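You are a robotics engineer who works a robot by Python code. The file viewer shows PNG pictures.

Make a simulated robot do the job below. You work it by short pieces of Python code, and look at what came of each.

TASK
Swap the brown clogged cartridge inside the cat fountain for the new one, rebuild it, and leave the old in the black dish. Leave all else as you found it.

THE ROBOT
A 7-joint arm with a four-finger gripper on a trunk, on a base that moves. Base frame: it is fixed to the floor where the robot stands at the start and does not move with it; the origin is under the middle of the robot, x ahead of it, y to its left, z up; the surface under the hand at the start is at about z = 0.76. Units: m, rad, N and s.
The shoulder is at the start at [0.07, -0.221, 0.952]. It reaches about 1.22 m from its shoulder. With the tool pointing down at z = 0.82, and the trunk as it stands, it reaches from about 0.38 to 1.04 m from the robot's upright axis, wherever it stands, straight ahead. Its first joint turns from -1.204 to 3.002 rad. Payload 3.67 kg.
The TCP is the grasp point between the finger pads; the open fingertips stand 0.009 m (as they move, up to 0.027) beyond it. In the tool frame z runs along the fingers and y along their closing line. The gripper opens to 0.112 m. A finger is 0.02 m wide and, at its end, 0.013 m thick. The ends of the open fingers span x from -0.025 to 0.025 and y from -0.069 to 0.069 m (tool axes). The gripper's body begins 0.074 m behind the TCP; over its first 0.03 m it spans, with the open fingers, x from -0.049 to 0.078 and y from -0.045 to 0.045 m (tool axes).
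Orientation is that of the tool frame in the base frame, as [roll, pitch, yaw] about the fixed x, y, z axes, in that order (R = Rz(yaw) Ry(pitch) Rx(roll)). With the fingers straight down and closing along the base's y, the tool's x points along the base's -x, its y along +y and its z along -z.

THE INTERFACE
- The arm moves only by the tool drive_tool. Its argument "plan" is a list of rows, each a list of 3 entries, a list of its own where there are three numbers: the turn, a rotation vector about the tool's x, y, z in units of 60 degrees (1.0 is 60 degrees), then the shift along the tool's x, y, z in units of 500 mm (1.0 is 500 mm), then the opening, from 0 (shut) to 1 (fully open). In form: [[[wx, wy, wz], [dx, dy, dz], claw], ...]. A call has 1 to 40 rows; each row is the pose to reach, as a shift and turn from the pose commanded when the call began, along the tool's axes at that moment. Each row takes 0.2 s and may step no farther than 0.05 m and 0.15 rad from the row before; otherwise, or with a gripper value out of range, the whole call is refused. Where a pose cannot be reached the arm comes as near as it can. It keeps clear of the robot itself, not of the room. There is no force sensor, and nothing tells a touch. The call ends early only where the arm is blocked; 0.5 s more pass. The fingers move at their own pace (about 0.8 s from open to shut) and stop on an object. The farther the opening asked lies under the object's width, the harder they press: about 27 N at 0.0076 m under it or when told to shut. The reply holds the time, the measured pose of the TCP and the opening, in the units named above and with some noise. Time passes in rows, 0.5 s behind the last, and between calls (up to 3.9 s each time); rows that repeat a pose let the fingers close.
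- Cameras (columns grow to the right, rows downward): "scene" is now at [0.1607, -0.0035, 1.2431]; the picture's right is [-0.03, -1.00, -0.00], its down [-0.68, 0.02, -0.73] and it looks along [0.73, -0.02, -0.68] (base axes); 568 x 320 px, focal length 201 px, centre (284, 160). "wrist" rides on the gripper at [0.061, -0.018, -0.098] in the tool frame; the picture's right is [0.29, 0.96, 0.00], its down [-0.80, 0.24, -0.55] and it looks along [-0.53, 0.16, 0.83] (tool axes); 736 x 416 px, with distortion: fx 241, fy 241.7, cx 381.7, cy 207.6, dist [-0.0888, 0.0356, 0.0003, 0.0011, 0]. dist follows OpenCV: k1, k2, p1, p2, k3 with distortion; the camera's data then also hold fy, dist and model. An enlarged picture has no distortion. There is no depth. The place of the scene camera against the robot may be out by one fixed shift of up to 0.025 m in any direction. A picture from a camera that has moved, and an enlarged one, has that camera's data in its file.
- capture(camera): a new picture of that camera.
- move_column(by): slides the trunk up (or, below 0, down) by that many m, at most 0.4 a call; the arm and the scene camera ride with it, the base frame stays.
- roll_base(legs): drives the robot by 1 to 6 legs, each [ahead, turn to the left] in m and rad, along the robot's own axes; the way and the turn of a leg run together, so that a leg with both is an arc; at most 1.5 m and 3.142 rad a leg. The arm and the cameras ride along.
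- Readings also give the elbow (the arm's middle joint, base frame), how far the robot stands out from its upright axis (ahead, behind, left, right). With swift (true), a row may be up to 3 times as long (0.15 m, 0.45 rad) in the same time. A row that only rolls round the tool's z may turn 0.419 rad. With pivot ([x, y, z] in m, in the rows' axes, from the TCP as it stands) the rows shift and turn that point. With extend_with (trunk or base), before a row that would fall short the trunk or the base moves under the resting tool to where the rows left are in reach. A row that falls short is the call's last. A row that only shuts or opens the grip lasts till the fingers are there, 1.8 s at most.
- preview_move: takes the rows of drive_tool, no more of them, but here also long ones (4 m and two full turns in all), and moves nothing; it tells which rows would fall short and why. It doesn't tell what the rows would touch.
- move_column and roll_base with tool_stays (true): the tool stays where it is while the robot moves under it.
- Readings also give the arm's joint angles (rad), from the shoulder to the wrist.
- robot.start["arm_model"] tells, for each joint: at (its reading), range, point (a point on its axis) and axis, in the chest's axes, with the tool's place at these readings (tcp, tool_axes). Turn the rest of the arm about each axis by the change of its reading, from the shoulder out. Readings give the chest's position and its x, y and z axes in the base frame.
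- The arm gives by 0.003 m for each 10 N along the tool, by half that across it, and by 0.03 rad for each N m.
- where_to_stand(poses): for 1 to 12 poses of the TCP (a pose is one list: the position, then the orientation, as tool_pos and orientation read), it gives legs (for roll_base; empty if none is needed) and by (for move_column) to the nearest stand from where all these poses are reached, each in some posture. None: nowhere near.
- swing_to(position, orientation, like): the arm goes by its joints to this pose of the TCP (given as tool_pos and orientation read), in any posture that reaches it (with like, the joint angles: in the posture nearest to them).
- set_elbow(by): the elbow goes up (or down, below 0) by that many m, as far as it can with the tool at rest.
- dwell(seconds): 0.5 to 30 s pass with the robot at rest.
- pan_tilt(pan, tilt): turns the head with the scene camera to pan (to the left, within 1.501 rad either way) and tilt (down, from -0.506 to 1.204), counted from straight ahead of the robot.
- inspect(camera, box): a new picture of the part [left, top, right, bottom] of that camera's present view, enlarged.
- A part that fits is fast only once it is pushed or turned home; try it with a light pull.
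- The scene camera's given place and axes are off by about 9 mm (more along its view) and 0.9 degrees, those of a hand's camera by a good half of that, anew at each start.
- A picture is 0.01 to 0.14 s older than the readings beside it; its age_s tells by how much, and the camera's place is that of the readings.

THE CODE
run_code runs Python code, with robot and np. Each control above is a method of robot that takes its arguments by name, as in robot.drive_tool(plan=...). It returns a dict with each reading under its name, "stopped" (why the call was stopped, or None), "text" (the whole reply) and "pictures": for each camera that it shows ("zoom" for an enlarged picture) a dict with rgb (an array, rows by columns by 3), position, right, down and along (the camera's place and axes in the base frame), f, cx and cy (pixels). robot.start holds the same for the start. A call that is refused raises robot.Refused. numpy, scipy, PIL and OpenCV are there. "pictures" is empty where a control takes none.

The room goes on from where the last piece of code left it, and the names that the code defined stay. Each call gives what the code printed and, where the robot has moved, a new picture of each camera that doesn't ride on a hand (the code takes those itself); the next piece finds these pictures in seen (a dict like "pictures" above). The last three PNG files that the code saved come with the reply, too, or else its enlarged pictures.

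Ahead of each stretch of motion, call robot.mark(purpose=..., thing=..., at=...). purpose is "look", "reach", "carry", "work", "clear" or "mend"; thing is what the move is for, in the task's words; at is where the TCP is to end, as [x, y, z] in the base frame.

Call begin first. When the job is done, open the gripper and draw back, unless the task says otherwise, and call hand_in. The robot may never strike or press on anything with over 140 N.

Request:
begin()

```text
The code runs in /workdir/runs/start0.
t: 0.0
tool_pos: [0.7193, 0.1389, 0.9785]
orientation: [-3.141, 0.002, -3.141]
width: 0.112
joint angles: [2.627, -0.201, 0.506, 1.504, -0.098, -1.096, 0.579]
elbow: [0.3455, -0.101, 1.3755]
trunk travel left (down, up): [-0.4, 0.44]
robot x, y, heading: [-0.0019, 0.0006, 0.001]
stands out: [0.786, 0.28, 0.3, 0.301]
chest position: [0.0006, 0.0008, 0.9616]
chest axes: [[1.0, 0.0, -0.0002], [0.0, 1.0, 0.0001], [0.0002, -0.0001, 1.0]]
head pan, tilt: [-0.031, 0.749]
at 0 s; pictures: scene
```

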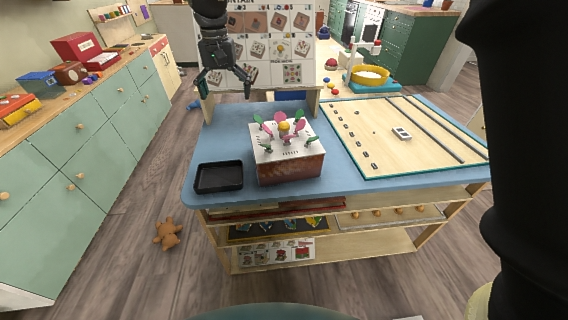

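```python
print(robot.start.keys())
print(robot.start['arm_model'])
from PIL import Image
def sv(p,name,s=1):
    im=Image.fromarray(p['rgb'])
    if s!=1: im=im.resize((int(im.width*s),int(im.height*s)),Image.LANCZOS)
    im.save(name)
r=robot.inspect(camera='scene',box=[190,0,330,100]); sv(r['pictures']['zoom'],'a.png'); print(r['pictures']['zoom']['rgb'].shape)
r=robot.inspect(camera='scene',box=[230,100,340,195]); sv(r['pictures']['zoom'],'b.png')
r=robot.capture(camera='wrist'); sv(r['pictures']['wrist'],'c.png',1.5); print({k:v for k,v in r['pictures']['wrist'].items() if k!='rgb'})
```

```text
dict_keys(['stopped', 'text', 't', 'tool_pos', 'orientation', 'width', 'joint angles', 'elbow', 'trunk travel left (down, up)', 'robot x, y, heading', 'stands out', 'chest position', 'chest axes', 'head pan, tilt', 'pictures', 'arm_model'])
{'at': [2.62672, -0.20036, 0.50615, 1.50517, -0.09791, -1.09537, 0.57927], 'range': [[-1.15192, 2.96706], [-0.40143, 2.56563], [-2.56563, 2.56563], [0.03491, 2.51327], [-2.86234, 2.86234], [-2.00713, 2.00713], [-3.00197, 3.00197]], 'point': [[0.0698, -0.1361, -0.0099], [0.0698, -0.2214, -0.0099], [0.1451, -0.1903, 0.1232], [0.3468, -0.1005, 0.4149], [0.4769, -0.0196, 0.377], [0.7198, 0.1394, 0.2276], [0.7198, 0.1394, 0.1726]], 'axis': [[0.0, -1.0, 0.0001], [0.8705, 0.0, -0.4922], [0.4824, 0.1991, 0.853], [-0.5077, 0.8571, 0.087], [0.7439, 0.4871, -0.4575], [0.5477, -0.8367, 0.0], [0.0001, 0.0001, -1.0]], 'slides': [False, False, False, False, False, False, False], 'tcp': [0.7198, 0.1394, 0.0061], 'tool_axes': [[-1.0, -0.0005, -0.0001], [-0.0005, 1.0, 0.0001], [0.0001, 0.0001, -1.0]]}
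(320, 568, 3)
{'position': array([0.6578, 0.1205, 1.0747]), 'right': array([-2.865e-01,  9.581e-01, -4.000e-04]), 'down': array([0.798 , 0.2389, 0.5533]), 'along': array([ 0.5301,  0.1582, -0.833 ]), 'f': 241.0, 'cx': 381.7, 'cy': 207.6, 'fy': 241.7, 'dist': array([-0.0888,  0.0356,  0.0003,  0.0011,  0.    ]), 'model': 'radial', 'age_s': 0.043}
at 0 s; pictures: a.png, b.png, c.png
```

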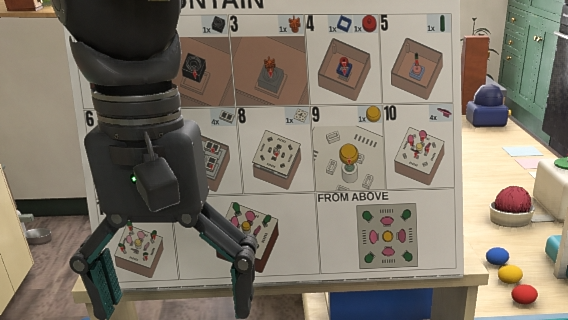

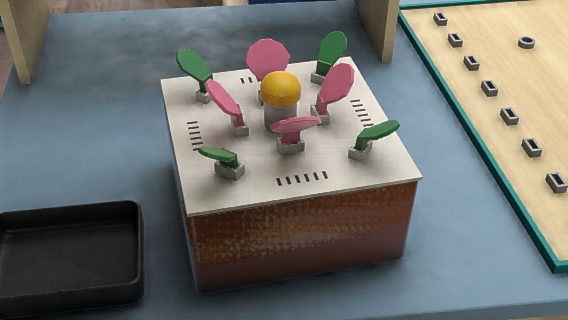

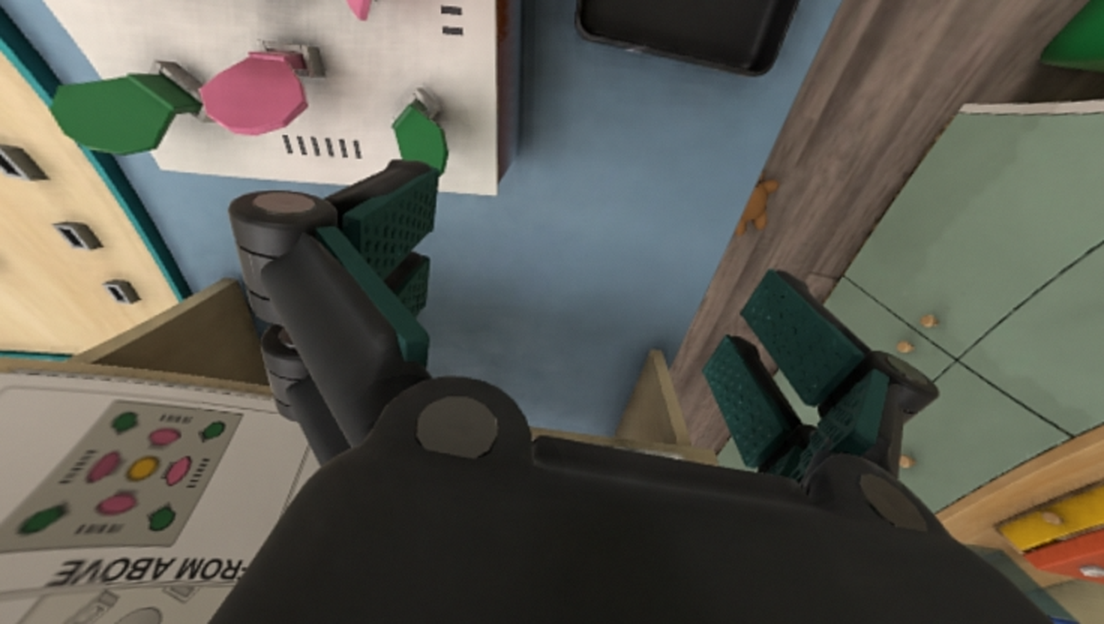

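```python
def zoom(box,name,cam='scene',s=2):
    r=robot.inspect(camera=cam,box=box); p=r['pictures']['zoom']; sv(p,name,s); return p
z1=zoom([228,0,323,53],'a.png')
z2=zoom([228,38,323,91],'b.png')
z3=zoom([315,85,500,190],'c.png')
print({k:v for k,v in z3.items() if k!='rgb'})
```

```text
{'position': array([ 0.1607, -0.0035,  1.2431]), 'right': array([-3.140e-02, -9.995e-01, -1.000e-04]), 'down': array([-0.6809,  0.0214, -0.7321]), 'along': array([ 0.7317, -0.0229, -0.6812]), 'f': 612.0, 'cx': -92.4, 'cy': 228.6, 'age_s': 0.028}
at 0 s; pictures: a.png, b.png, c.png
```

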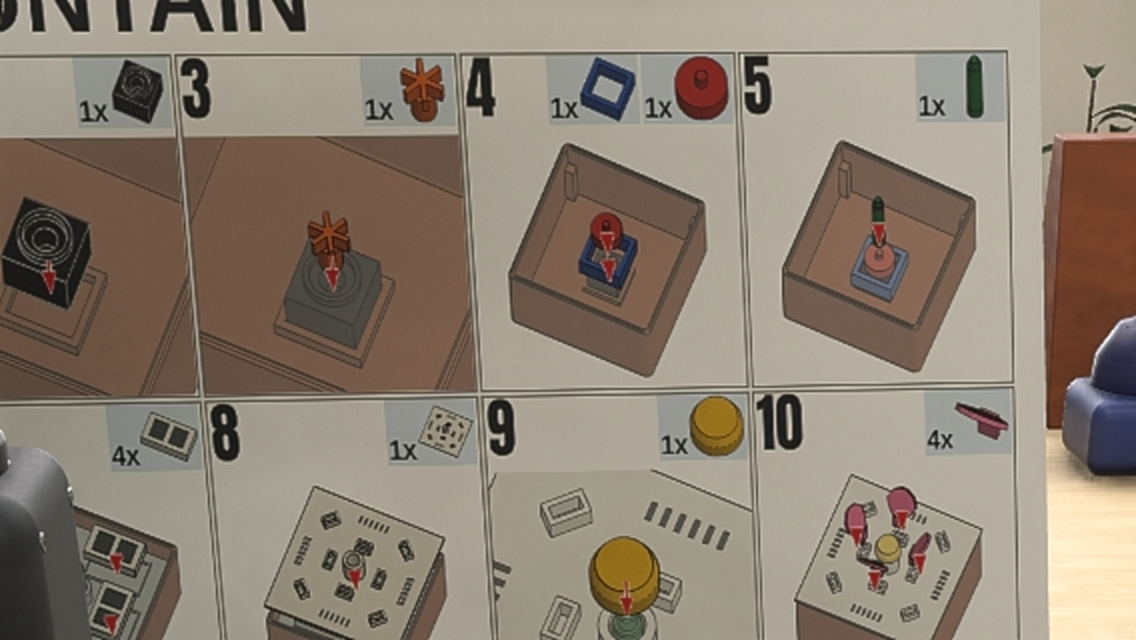

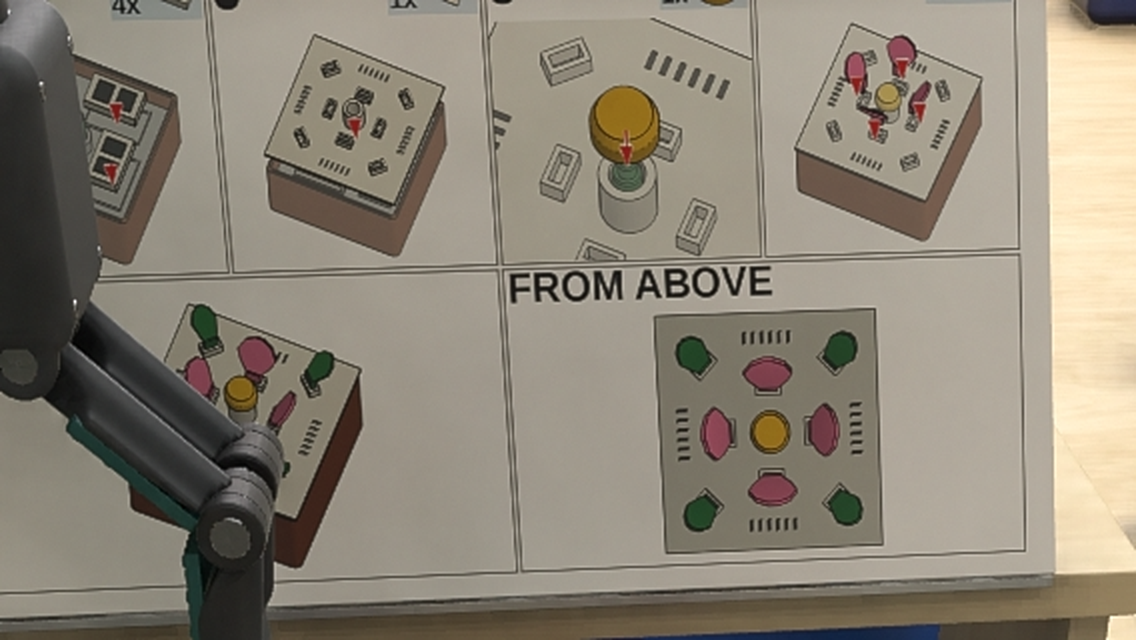

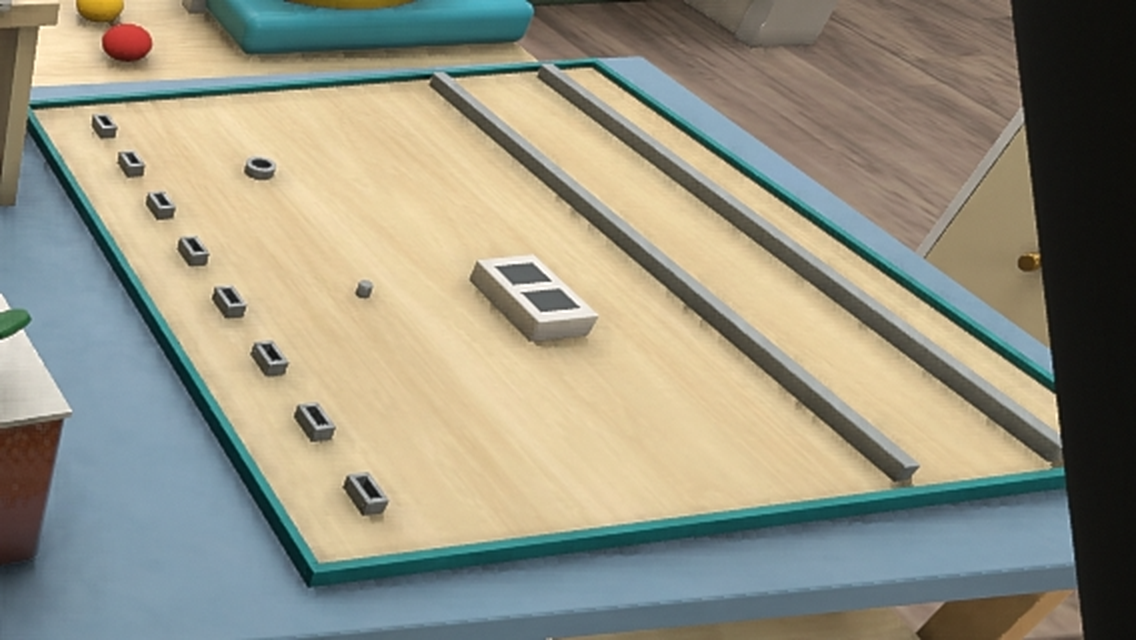

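```python
zf=zoom([240,104,335,157],'a.png')
zf2=zoom([240,140,335,193],'b.png')
zw=zoom([0,0,368,208],'c.png',cam='wrist')
for p in (zf,zf2,zw): print({k:v for k,v in p.items() if k!='rgb'},p['rgb'].shape)
```

```text
{'position': array([ 0.1607, -0.0035,  1.2431]), 'right': array([-3.140e-02, -9.995e-01, -1.000e-04]), 'down': array([-0.6809,  0.0214, -0.7321]), 'along': array([ 0.7317, -0.0229, -0.6812]), 'f': 1200.6, 'cx': 263.1, 'cy': 336.4, 'age_s': 0.028} (320, 568, 3)
{'position': array([ 0.1607, -0.0035,  1.2431]), 'right': array([-3.140e-02, -9.995e-01, -1.000e-04]), 'down': array([-0.6809,  0.0214, -0.7321]), 'along': array([ 0.7317, -0.0229, -0.6812]), 'f': 1200.6, 'cx': 263.1, 'cy': 121.1, 'age_s': 0.028} (320, 568, 3)
{'position': array([0.6578, 0.1205, 1.0747]), 'right': array([-2.865e-01,  9.581e-01, -4.000e-04]), 'down': array([0.798 , 0.2389, 0.5533]), 'along': array([ 0.5301,  0.1582, -0.833 ]), 'f': 457.1, 'cx': 743.8, 'cy': 415.2, 'age_s': 0.043} (416, 736, 3)
at 0 s; pictures: a.png, b.png, c.png
```

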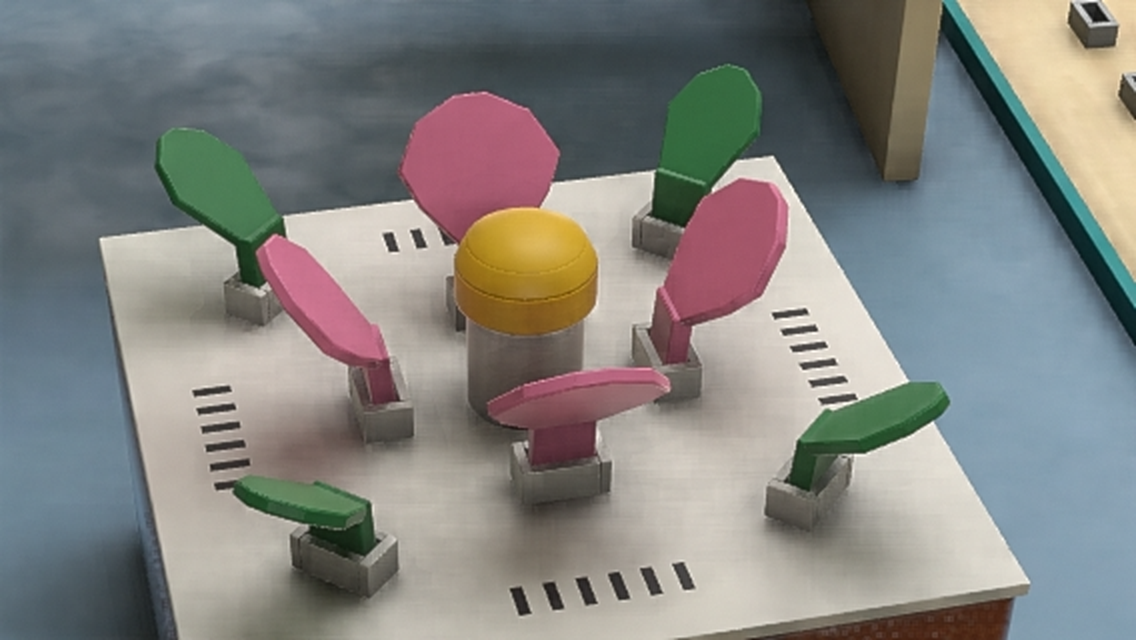

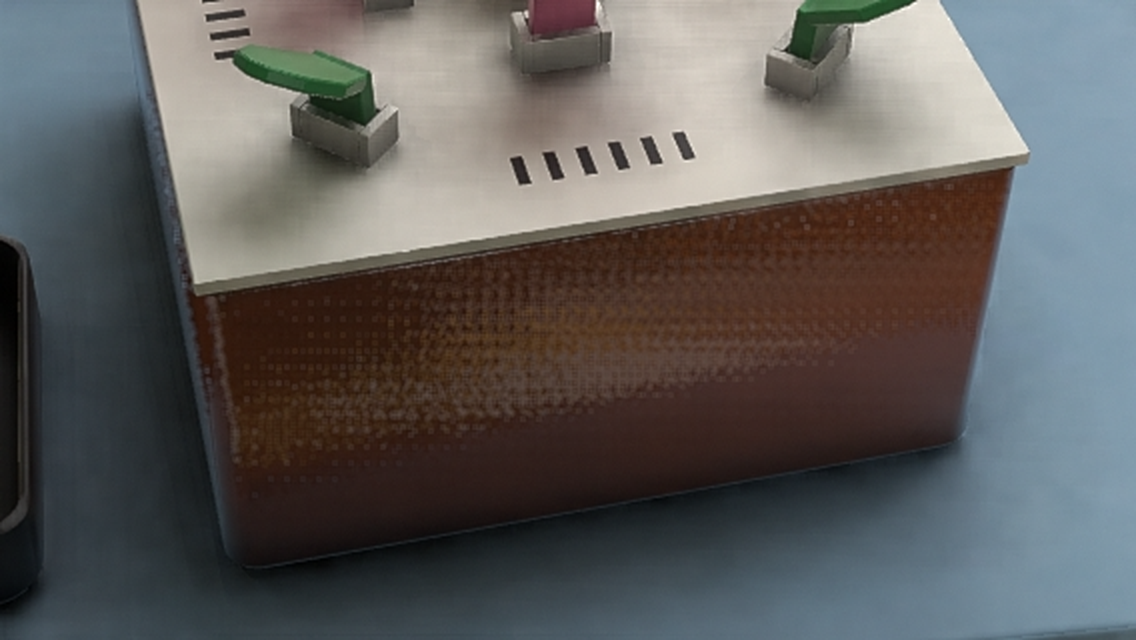

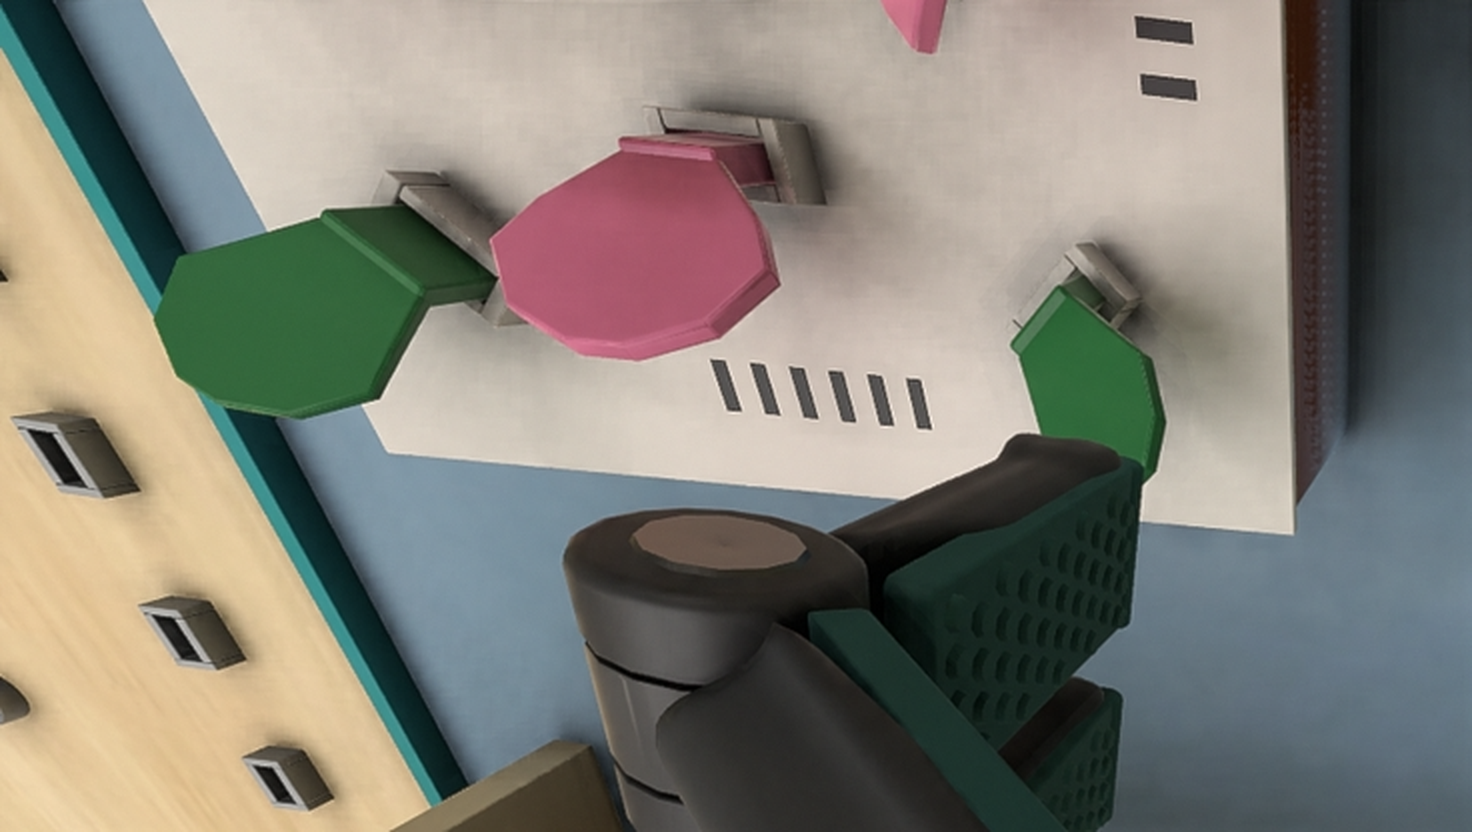

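```python
import cv2, pickle
from scipy.spatial.transform import Rotation as Rot
np.set_printoptions(precision=4,suppress=True,linewidth=160)
def ray(p,u,v):
    if 'dist' in p and p.get('dist') is not None:
        K=np.array([[p['f'],0,p['cx']],[0,p['fy'],p['cy']],[0,0,1]])
        xy=cv2.undistortPointsIter(np.array([[[u,v]]],float),K,np.array(p['dist']),None,None,(cv2.TERM_CRITERIA_COUNT|cv2.TERM_CRITERIA_EPS,50,1e-9))[0,0]
    else: xy=((u-p['cx'])/p['f'],(v-p['cy'])/p['f'])
    d=np.array(p['right'])*xy[0]+np.array(p['down'])*xy[1]+np.array(p['along'])
    return np.array(p['position']),d/np.linalg.norm(d)
def onz(p,u,v,z):
    o,d=ray(p,u,v); return o+d*(z-o[2])/d[2]
def tri(rs):
    A=np.zeros((3,3));b=np.zeros(3)
    for o,d in rs:
        M=np.eye(3)-np.outer(d,d);A+=M;b+=M@o
    x=np.linalg.solve(A,b)
    return x,[float(np.linalg.norm(np.cross(x-o,d))) for o,d in rs]
print(tri([ray(zf,50,119),ray(zw,647,266.5)]))
print(tri([ray(zf,386.5,78),ray(zw,193,226)]))
print(tri([ray(zf,391/2,242/2),ray(zw,919/2,404/2)]))
print(tri([ray(zf,212/2,390/2),ray(zw,1168/2,87/2)]))
for z in (0.85,0.86,0.87):
    c=[onz(zf,50,119,z),onz(zf,386.5,78,z),onz(zf,514.5,292,z),onz(zf2,192/2,286/2,z)]
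    print(z,np.array(c),[np.linalg.norm(c[i]-c[(i+1)%4]) for i in range(4)])
print(onz(zf2,240/2,568/2,0.76),onz(zf2,962/2,440/2,0.76))
```

```text
(array([0.7202, 0.0961, 0.8858]), [0.0016676471805466735, 0.0016676471805466817])
(array([ 0.7633, -0.0905,  0.8771]), [0.005452267833564241, 0.005452267833564389])
(array([0.7194, 0.0189, 0.8812]), [0.003949760635391916, 0.003949760635391936])
(array([0.6556, 0.0624, 0.8812]), [0.002122508344414569, 0.0021225083444146673])
0.85 [[ 0.7773  0.1044  0.85  ]
 [ 0.8176 -0.1013  0.85  ]
 [ 0.6116 -0.1435  0.85  ]
 [ 0.5703  0.0625  0.85  ]] [np.float64(0.20960221615249286), np.float64(0.21027930077589807), np.float64(0.21010286002433218), np.float64(0.2112513101801922)]
0.86 [[ 0.7616  0.1017  0.86  ]
 [ 0.8009 -0.0988  0.86  ]
 [ 0.6001 -0.1399  0.86  ]
 [ 0.5599  0.0608  0.86  ]] [np.float64(0.20427018317990345), np.float64(0.2049300435696937), np.float64(0.2047580912625837), np.float64(0.20587732620206464)]
0.87 [[ 0.746   0.0989  0.87  ]
 [ 0.7842 -0.0963  0.87  ]
 [ 0.5886 -0.1364  0.87  ]
 [ 0.5494  0.0591  0.87  ]] [np.float64(0.1989381502073139), np.float64(0.19958078636348908), np.float64(0.19941332250083527), np.float64(0.20050334222393731)]
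[0.5587 0.0579 0.76  ] [ 0.5971 -0.1355  0.76  ]
at 0 s; pictures: none, as the robot has not moved
```

```python
rs=[robot.capture(camera='wrist') for i in range(8)]
print(rs[0]['text'])
print(np.array([r['tool_pos'] for r in rs]));print(np.array([r['orientation'] for r in rs]))
print(np.array([r['pictures']['wrist']['position'] for r in rs]))
print(np.array([r['pictures']['wrist']['along'] for r in rs]))
zg=zoom([175,50,270,103],'a.png')
zt1=zoom([320,95,415,148],'b.png')
zt2=zoom([335,128,430,181],'c.png')
```

```text
taken
Traceback (most recent call last):
  File "code5", line 4, in <module>
    print(np.array([r['tool_pos'] for r in rs]));print(np.array([r['orientation'] for r in rs]))
                    ~^^^^^^^^^^^^
KeyError: 'tool_pos'
at 0 s; pictures: none, as the robot has not moved
```

```python
print(rs[0].keys())
print(np.array([r['pictures']['wrist']['position'] for r in rs]))
print(np.array([r['pictures']['wrist']['along'] for r in rs]))
print(robot.start['tool_pos'],robot.start['orientation'],robot.start['width'])
zg=zoom([175,50,270,103],'a.png')
zt1=zoom([320,95,415,148],'b.png')
zt2=zoom([335,128,430,181],'c.png')
```

```text
dict_keys(['stopped', 'text', 'taken', 'pictures'])
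[[0.6578 0.1205 1.0747]
 [0.6578 0.1205 1.0747]
 [0.6578 0.1205 1.0747]
 [0.6578 0.1205 1.0747]
 [0.6578 0.1205 1.0747]
 [0.6578 0.1205 1.0747]
 [0.6578 0.1205 1.0747]
 [0.6578 0.1205 1.0747]]
[[ 0.5301  0.1582 -0.833 ]
 [ 0.5301  0.1582 -0.833 ]
 [ 0.5301  0.1582 -0.833 ]
 [ 0.5301  0.1582 -0.833 ]
 [ 0.5301  0.1582 -0.833 ]
 [ 0.5301  0.1582 -0.833 ]
 [ 0.5301  0.1582 -0.833 ]
 [ 0.5301  0.1582 -0.833 ]]
[0.7193, 0.1389, 0.9785] [-3.141, 0.002, -3.141] 0.112
at 0 s; pictures: a.png, b.png, c.png
```

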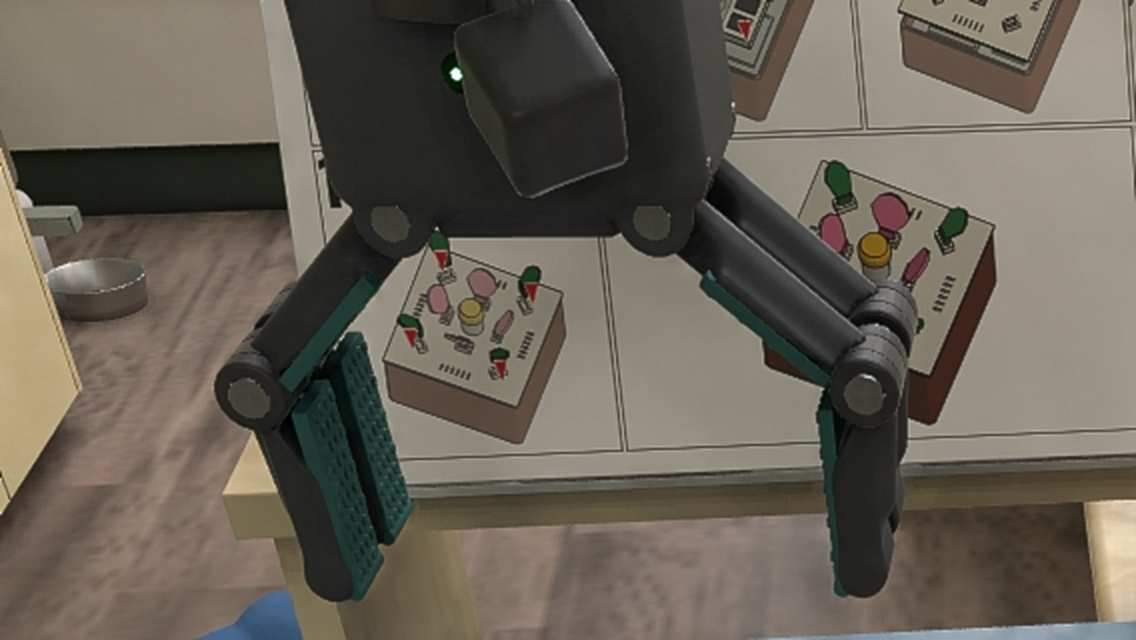

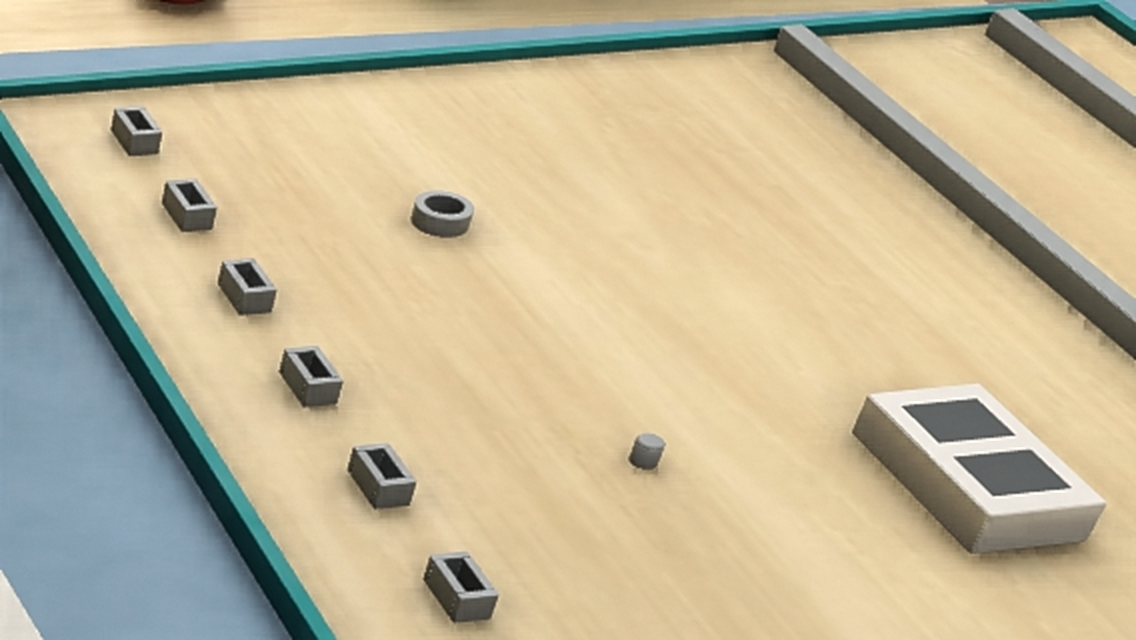

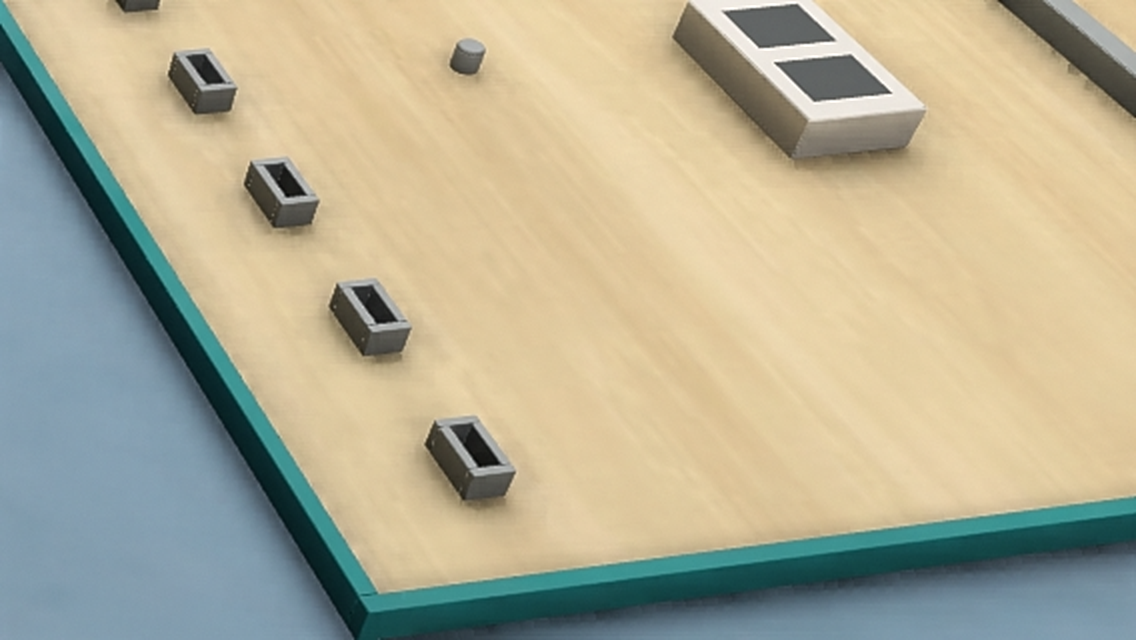

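```python
w0=rs[0]['pictures']['wrist']
def onplane(p,u,v,n,c):
    o,d=ray(p,u,v); n=np.array(n,float); return o+d*(c-o@n)/(d@n)
tcp0=np.array(robot.start['tool_pos'])
for nm,(u,v) in dict(lp=(391,223),rp=(651,222),lk=(249,398),rk=(864,394),lt=(335,600),rt=(862,596),lpad=(352,596),rpad=(838,592)).items():
    print(nm,onplane(zg,u/2,v/2,[1,0,0],0.694)-tcp0)
for nm,(u,v) in dict(rp=(457,427),lp=(893,502),rk=(285,203),lk=(905,373)).items():
    print('w',nm,onplane(w0,u/1.5,v/1.5,[1,0,0],0.694)-tcp0)
for nm,(p,u,v) in dict(s1=(zt1,136,119),s8=(zt2,471,444),ring=(zt1,443,205),peg=(zt1,648,442),c1=(zt1,867,394),c2=(zt1,980,383),c3=(zt1,1105,504),c4=(zt1,990,516)).items():
    print(nm,onz(p,u/2,v/2,0.79))
for u,v in [(438,75),(910,467),(548,66),(1060,440),(30,105),(315,572),(598,62)]: print(onz(z3,u/2,v/2,0.79))
sv(robot.start['pictures']['scene'],'a.png',2.5)
```

```text
lp [-0.0253  0.0332  0.089 ]
rp [-0.0253 -0.0212  0.0886]
lk [-0.0253  0.0737  0.0524]
rk [-0.0253 -0.0614  0.0515]
lt [-0.0253  0.0679  0.0047]
rt [-0.0253 -0.055   0.0037]
lpad [-0.0253  0.0637  0.0056]
rpad [-0.0253 -0.0495  0.0048]
w rp [-0.0253 -0.0215  0.0694]
w lp [-0.0253  0.0425  0.0692]
w rk [-0.0253 -0.0687  0.0259]
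w lk [-0.0253  0.0848  0.029 ]
s1 [ 1.0222 -0.2535  0.79  ]
s8 [ 0.6151 -0.3096  0.79  ]
ring [ 0.9521 -0.3543  0.79  ]
peg [ 0.7984 -0.3757  0.79  ]
c1 [ 0.8236 -0.459   0.79  ]
c2 [ 0.8289 -0.4998  0.79  ]
c3 [ 0.7603 -0.5078  0.79  ]
c4 [ 0.7552 -0.4686  0.79  ]
[ 1.09   -0.5422  0.79  ]
[ 0.6211 -0.608   0.79  ]
[ 1.1033 -0.6398  0.79  ]
[ 0.6397 -0.7055  0.79  ]
[ 1.0486 -0.2004  0.79  ]
[ 0.5565 -0.2627  0.79  ]
[ 1.1094 -0.6849  0.79  ]
at 0 s; pictures: a.png
```

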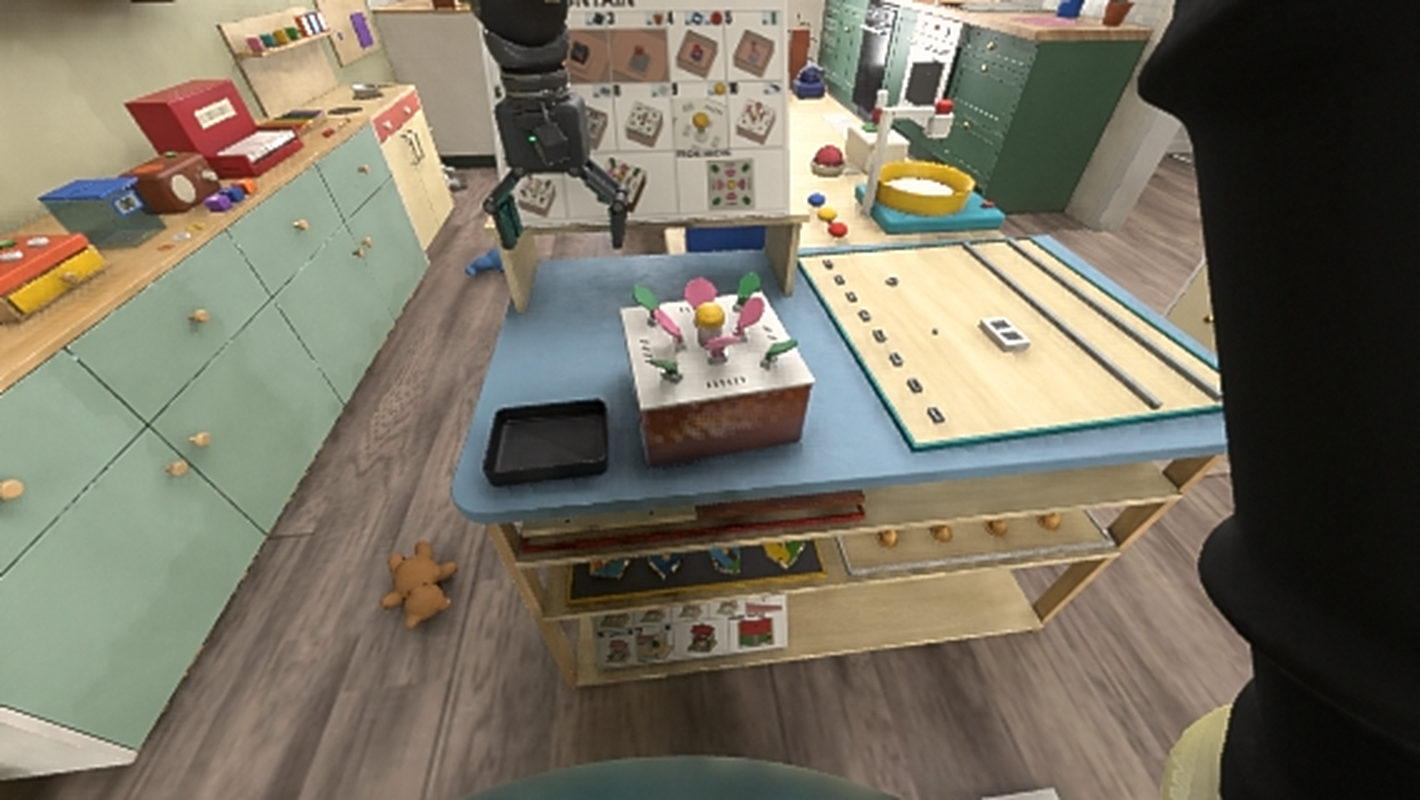

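```python
from scipy.spatial.transform import Slerp
def Rdown(yaw): return Rot.from_euler('xyz',[np.pi,0,np.pi+yaw])
S=dict(p=np.array([0.7196,0.1392,0.9778]),R=Rdown(0),w=0.112,last=robot.start)
LOG=[]
def rows_from(poses):
    rows=[]
    for p,R,w in poses:
        rv=(S['R'].inv()*R).as_rotvec()/(np.pi/3)
        d=S['R'].inv().apply(np.array(p)-S['p'])/0.5
        rows.append([[float(x) for x in rv],[float(x) for x in d],float(np.clip(w/0.112,0,1))])
    return rows
def drive(poses,**kw):
    r=robot.drive_tool(plan=rows_from(poses),**kw)
    S['p'],S['R'],S['w']=np.array(poses[-1][0],float),poses[-1][1],poses[-1][2]
    S['last']=r
    Rm=Rot.from_euler('xyz',r['orientation'])
    LOG.append(dict(p=S['p'].copy(),R=S['R'],w=S['w'],r={k:v for k,v in r.items() if k!='pictures'}))
    print('t',r['t'],'stopped',r['stopped'],'pos',r['tool_pos'],'err mm',(np.array(r['tool_pos'])-S['p'])*1000,'rot err mrad',(Rm*S['R'].inv()).as_rotvec()*1000,'w',r['width'])
    return r
def path(wps,v=0.18,om=0.6,blend=0.03,acc=0.45):
    # wps: list of (p,R,w[,speed]); smooth, corners rounded, eased at both ends
    P=[S['p']];Rs=[S['R']];W=[S['w']];V=[]
    for x in wps:
        P.append(np.array(x[0],float));Rs.append(x[1] if x[1] is not None else Rs[-1]);W.append(x[2] if x[2] is not None else W[-1]);V.append(x[3] if len(x)>3 else v)
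    pts=[];rv=[];ww=[];vv=[];ds=0.0005
    R0=S['R']
    for i in range(len(V)):
        L=max(np.linalg.norm(P[i+1]-P[i]),(Rs[i].inv()*Rs[i+1]).magnitude()/om*V[i],ds)
        n=int(np.ceil(L/ds)); t=np.arange(1,n+1)/n
        pts+=list(P[i]+np.outer(t,P[i+1]-P[i])); a=(Rs[i]*R0.inv()).as_rotvec();b=(Rs[i+1]*R0.inv()).as_rotvec()
        rv+=list(a+np.outer(t,b-a)); ww+=list(W[i]+t*(W[i+1]-W[i])); vv+=[V[i]]*n
    X=np.c_[np.array([P[0]]+pts),np.array([np.zeros(3)]+rv),np.array([W[0]]+ww)];vv=np.array([vv[0]]+vv);N=len(X)
    k=int(blend/ds/2);Y=X.copy();C=np.r_[np.zeros((1,7)),np.cumsum(X,0)]
    for i in range(N):
        h=min(k,i,N-1-i);Y[i]=(C[i+h+1]-C[i-h])/(2*h+1)
    vv=vv.astype(float);vv[0]=vv[-1]=0.01
    for i in range(1,N): vv[i]=min(vv[i],np.sqrt(vv[i-1]**2+2*acc*ds))
    for i in range(N-2,-1,-1): vv[i]=min(vv[i],np.sqrt(vv[i+1]**2+2*acc*ds))
    T=np.r_[0,np.cumsum(2*ds/(vv[1:]+vv[:-1]))];n=max(1,int(np.ceil(T[-1]/0.2)))
    out=[]
    for t in np.arange(1,n+1)*T[-1]/n:
        y=np.array([np.interp(t,T,Y[:,j]) for j in range(7)])
        out.append((y[:3],Rot.from_rotvec(y[3:6])*R0,y[6]))
    return out
def go(wps,**kw):
    ps=path(wps,**kw); return drive(ps)
SH=[]
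def shot(name,boxes=(),save=True):
    p=robot.capture(camera='wrist')['pictures']['wrist']
    d=dict(name=name,full=p,p=S['p'].copy(),R=S['R'],w=S['w'],r={k:v for k,v in S['last'].items() if k!='pictures'},z=[])
    for b in boxes: d['z'].append(robot.inspect(camera='wrist',box=list(b))['pictures']['zoom'])
    SH.append(d)
    if save: sv(p,'w.png',2)
    return d
Q=[(130,0,375,139),(345,0,590,139),(130,120,375,259),(345,120,590,259),(0,0,245,139),(0,120,245,259)]
s0=shot('start',Q,save=False)
YAW=0.194
robot.mark(purpose='reach',thing='yellow cap of the fountain',at=[0.653,-0.018,0.935])
r=go([([0.66,0.05,1.02],Rdown(0.1),0.085)])
print(r['text'])
s1=shot('way1',Q)
print({k:v for k,v in s1['full'].items() if k!='rgb'})
```

```text
t 1.4 stopped None pos [0.6611, 0.0501, 1.0296] err mm [1.1 0.1 9.6] rot err mrad [2.079  5.2345 0.5862] w 0.0848
t: 1.4
tool_pos: [0.6611, 0.0501, 1.0296]
orientation: [3.139, -0.005, -3.041]
width: 0.0848
joint angles: [2.784, -0.047, 0.504, 1.71, -0.143, -1.101, 0.456]
elbow: [0.2842, -0.1785, 1.4244]
joints allow a turn about the tool's z of: [1.047, -4.189]
trunk travel left (down, up): [-0.4, 0.44]
robot x, y, heading: [-0.0019, 0.0006, 0.001]
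stands out: [0.727, 0.28, 0.3, 0.3]
chest position: [0.0006, 0.0006, 0.9616]
chest axes: [[1.0, 0.0002, -0.0002], [-0.0002, 1.0, 0.0004], [0.0002, -0.0004, 1.0]]
head pan, tilt: [-0.031, 0.749]
{'position': array([0.6024, 0.026 , 1.1273]), 'right': array([-0.3826,  0.9239,  0.0017]), 'down': array([0.7706, 0.3181, 0.5522]), 'along': array([ 0.5095,  0.2125, -0.8337]), 'f': 241.0, 'cx': 381.7, 'cy': 207.6, 'fy': 241.7, 'dist': array([-0.0888,  0.0356,  0.0003,  0.0011,  0.    ]), 'model': 'radial', 'age_s': 0.046}
at 1 s; pictures: scene, w.png
```

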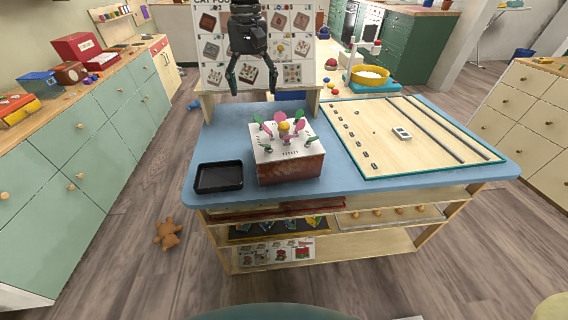

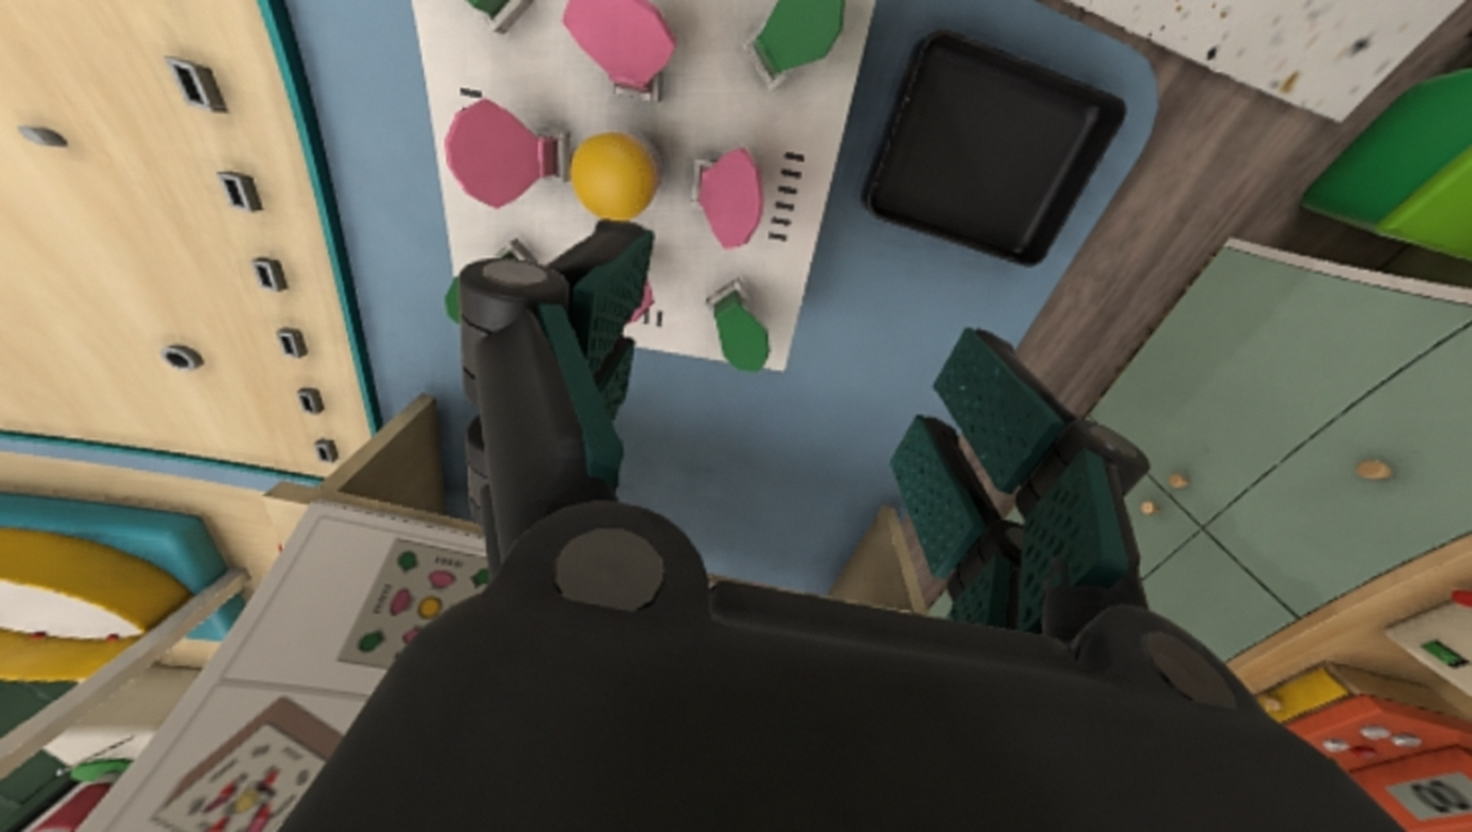

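```python
AM=robot.start['arm_model']
def fk(r):
    q=np.array(r['joint angles'])-np.array(AM['at'])
    Rr=Rot.identity();t=np.zeros(3)
    for i in range(7):
        Ri=Rot.from_rotvec(np.array(AM['axis'][i])/np.linalg.norm(AM['axis'][i])*q[i]);c=np.array(AM['point'][i])
        t=t+Rr.apply(c-Ri.apply(c));Rr=Rr*Ri
    C=np.array(r['chest axes']).T
    p=C@(Rr.apply(AM['tcp'])+t)+np.array(r['chest position'])
    return p,Rot.from_matrix(C@Rr.as_matrix()@np.array(AM['tool_axes']).T)
for r in (robot.start,S['last']):
    p,R=fk(r);print(p,np.array(r['tool_pos'])-p,R.as_euler('xyz'),r['orientation'])
for s in SH:
    R=Rot.from_euler('xyz',s['r']['orientation']);f=s['full']
    print(R.inv().apply(f['position']-np.array(s['r']['tool_pos'])),R.inv().apply(f['right']),R.inv().apply(f['along']))
zs1=zoom([185,0,280,53],'a.png')
zs2=zoom([185,35,280,88],'b.png')
zg1=zoom([205,48,300,101],'c.png')
print(robot.preview_move(plan=[[[0,0,0],[0,0,0],0.5]])['text'])
```

```text
[0.7207 0.1404 0.9681] [-0.0014 -0.0015  0.0104] [-3.1413  0.0007 -3.1407] [-3.141, 0.002, -3.141]
[0.6608 0.0521 1.0189] [ 0.0003 -0.002   0.0107] [ 3.139  -0.0033 -3.0417] [3.139, -0.005, -3.041]
[ 0.0613 -0.0184 -0.0963] [ 0.2859  0.9583 -0.0007] [-0.5285  0.1584  0.834 ]
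[ 0.0613 -0.0178 -0.0974] [0.2879 0.9576 0.0022] [-0.5324  0.1581  0.8315]
every row is in reach
at 1 s; pictures: scene, a.png, b.png, c.png
```

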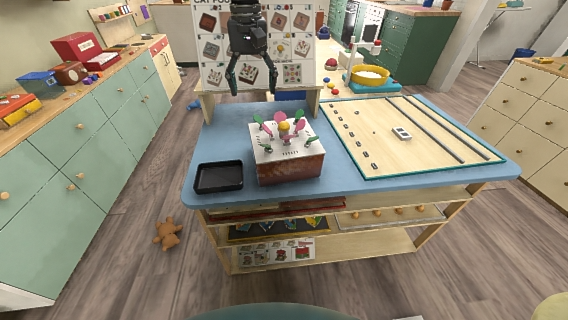

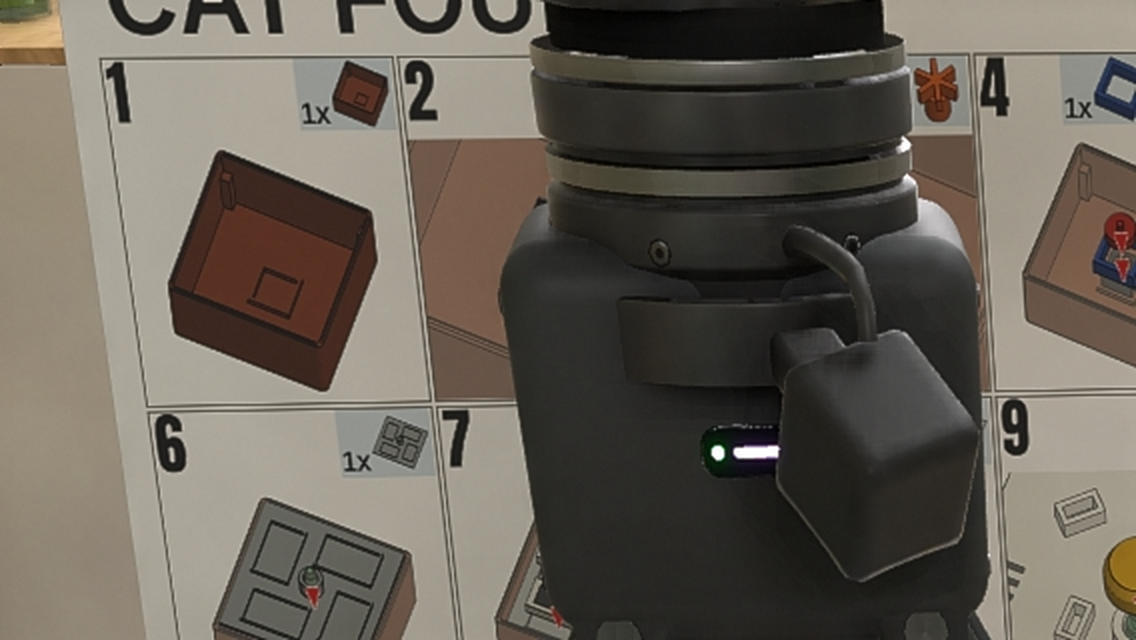

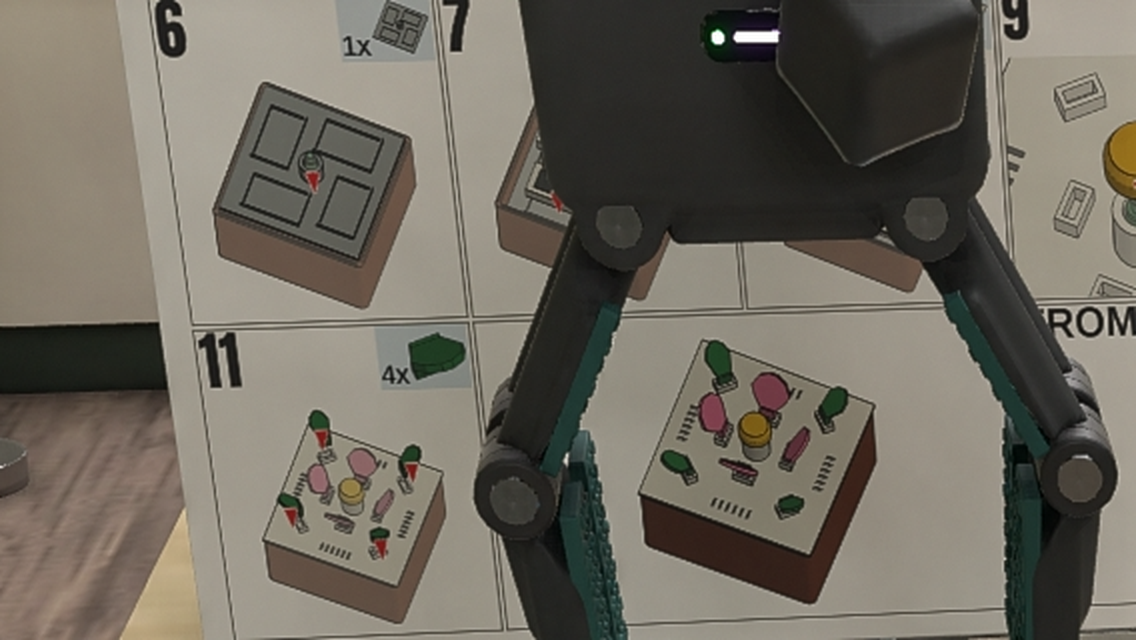

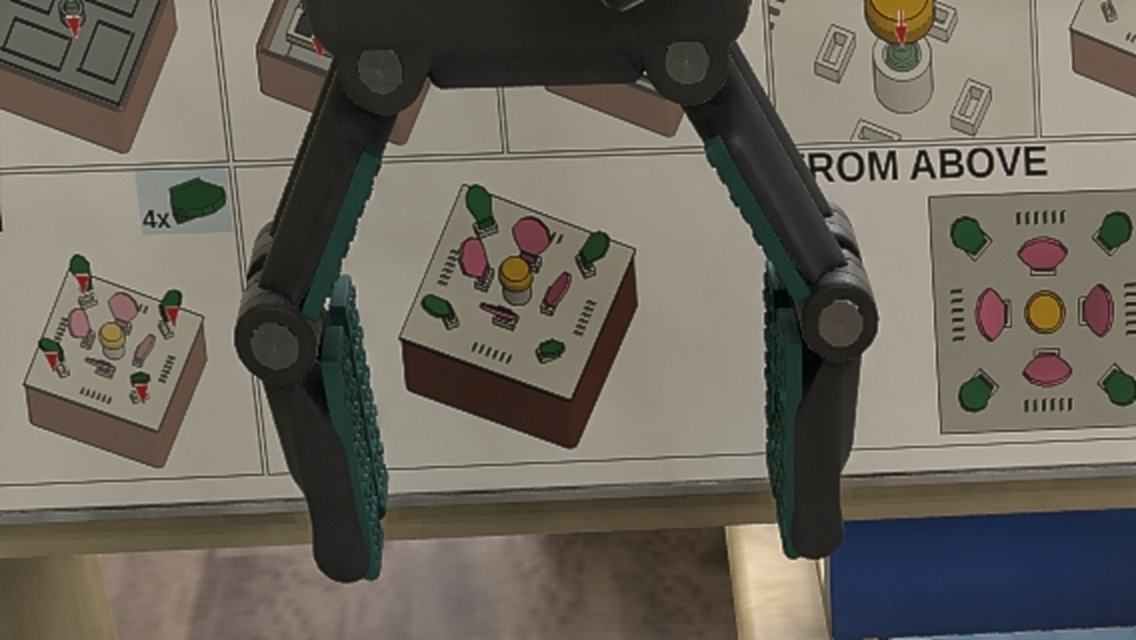

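```python
p=robot.capture(camera='wrist')['pictures']['wrist'];print(p['position'])
R=Rot.from_euler('xyz',S['last']['orientation']);tp=np.array(S['last']['tool_pos'])
n=R.apply([1,0,0])
for nm,(u,v) in dict(lp=(380,70),rp=(686,61),lk=(275,346),rk=(840,322),lt=(345,581),rt=(815,556),lpad=(370,578),rpad=(790,555)).items():
    print(nm,R.inv().apply(onplane(zg1,u/2,v/2,n,n@tp+0.025)-tp))
print([z['rgb'].shape for z in s1['z']],[z['f'] for z in s1['z']])
sv(s1['z'][0],'a.png',2);sv(s1['z'][2],'b.png',2);sv(s0['z'][0],'c.png',2)
```

```text
[0.6024 0.026  1.1273]
lp [ 0.025   0.0353 -0.0874]
rp [ 0.025  -0.0193 -0.0871]
lk [ 0.025   0.0624 -0.0401]
rk [ 0.025  -0.046  -0.0397]
lt [0.025  0.0571 0.0075]
rt [ 0.025  -0.0394  0.0078]
lpad [0.025  0.052  0.0071]
rpad [ 0.025  -0.0342  0.0072]
[(416, 736, 3), (416, 736, 3), (416, 736, 3), (416, 736, 3), (416, 736, 3), (416, 736, 3)] [665.4, 671.1, 680.2, 687.4, 663.0, 682.5]
at 1 s; pictures: a.png, b.png, c.png
```

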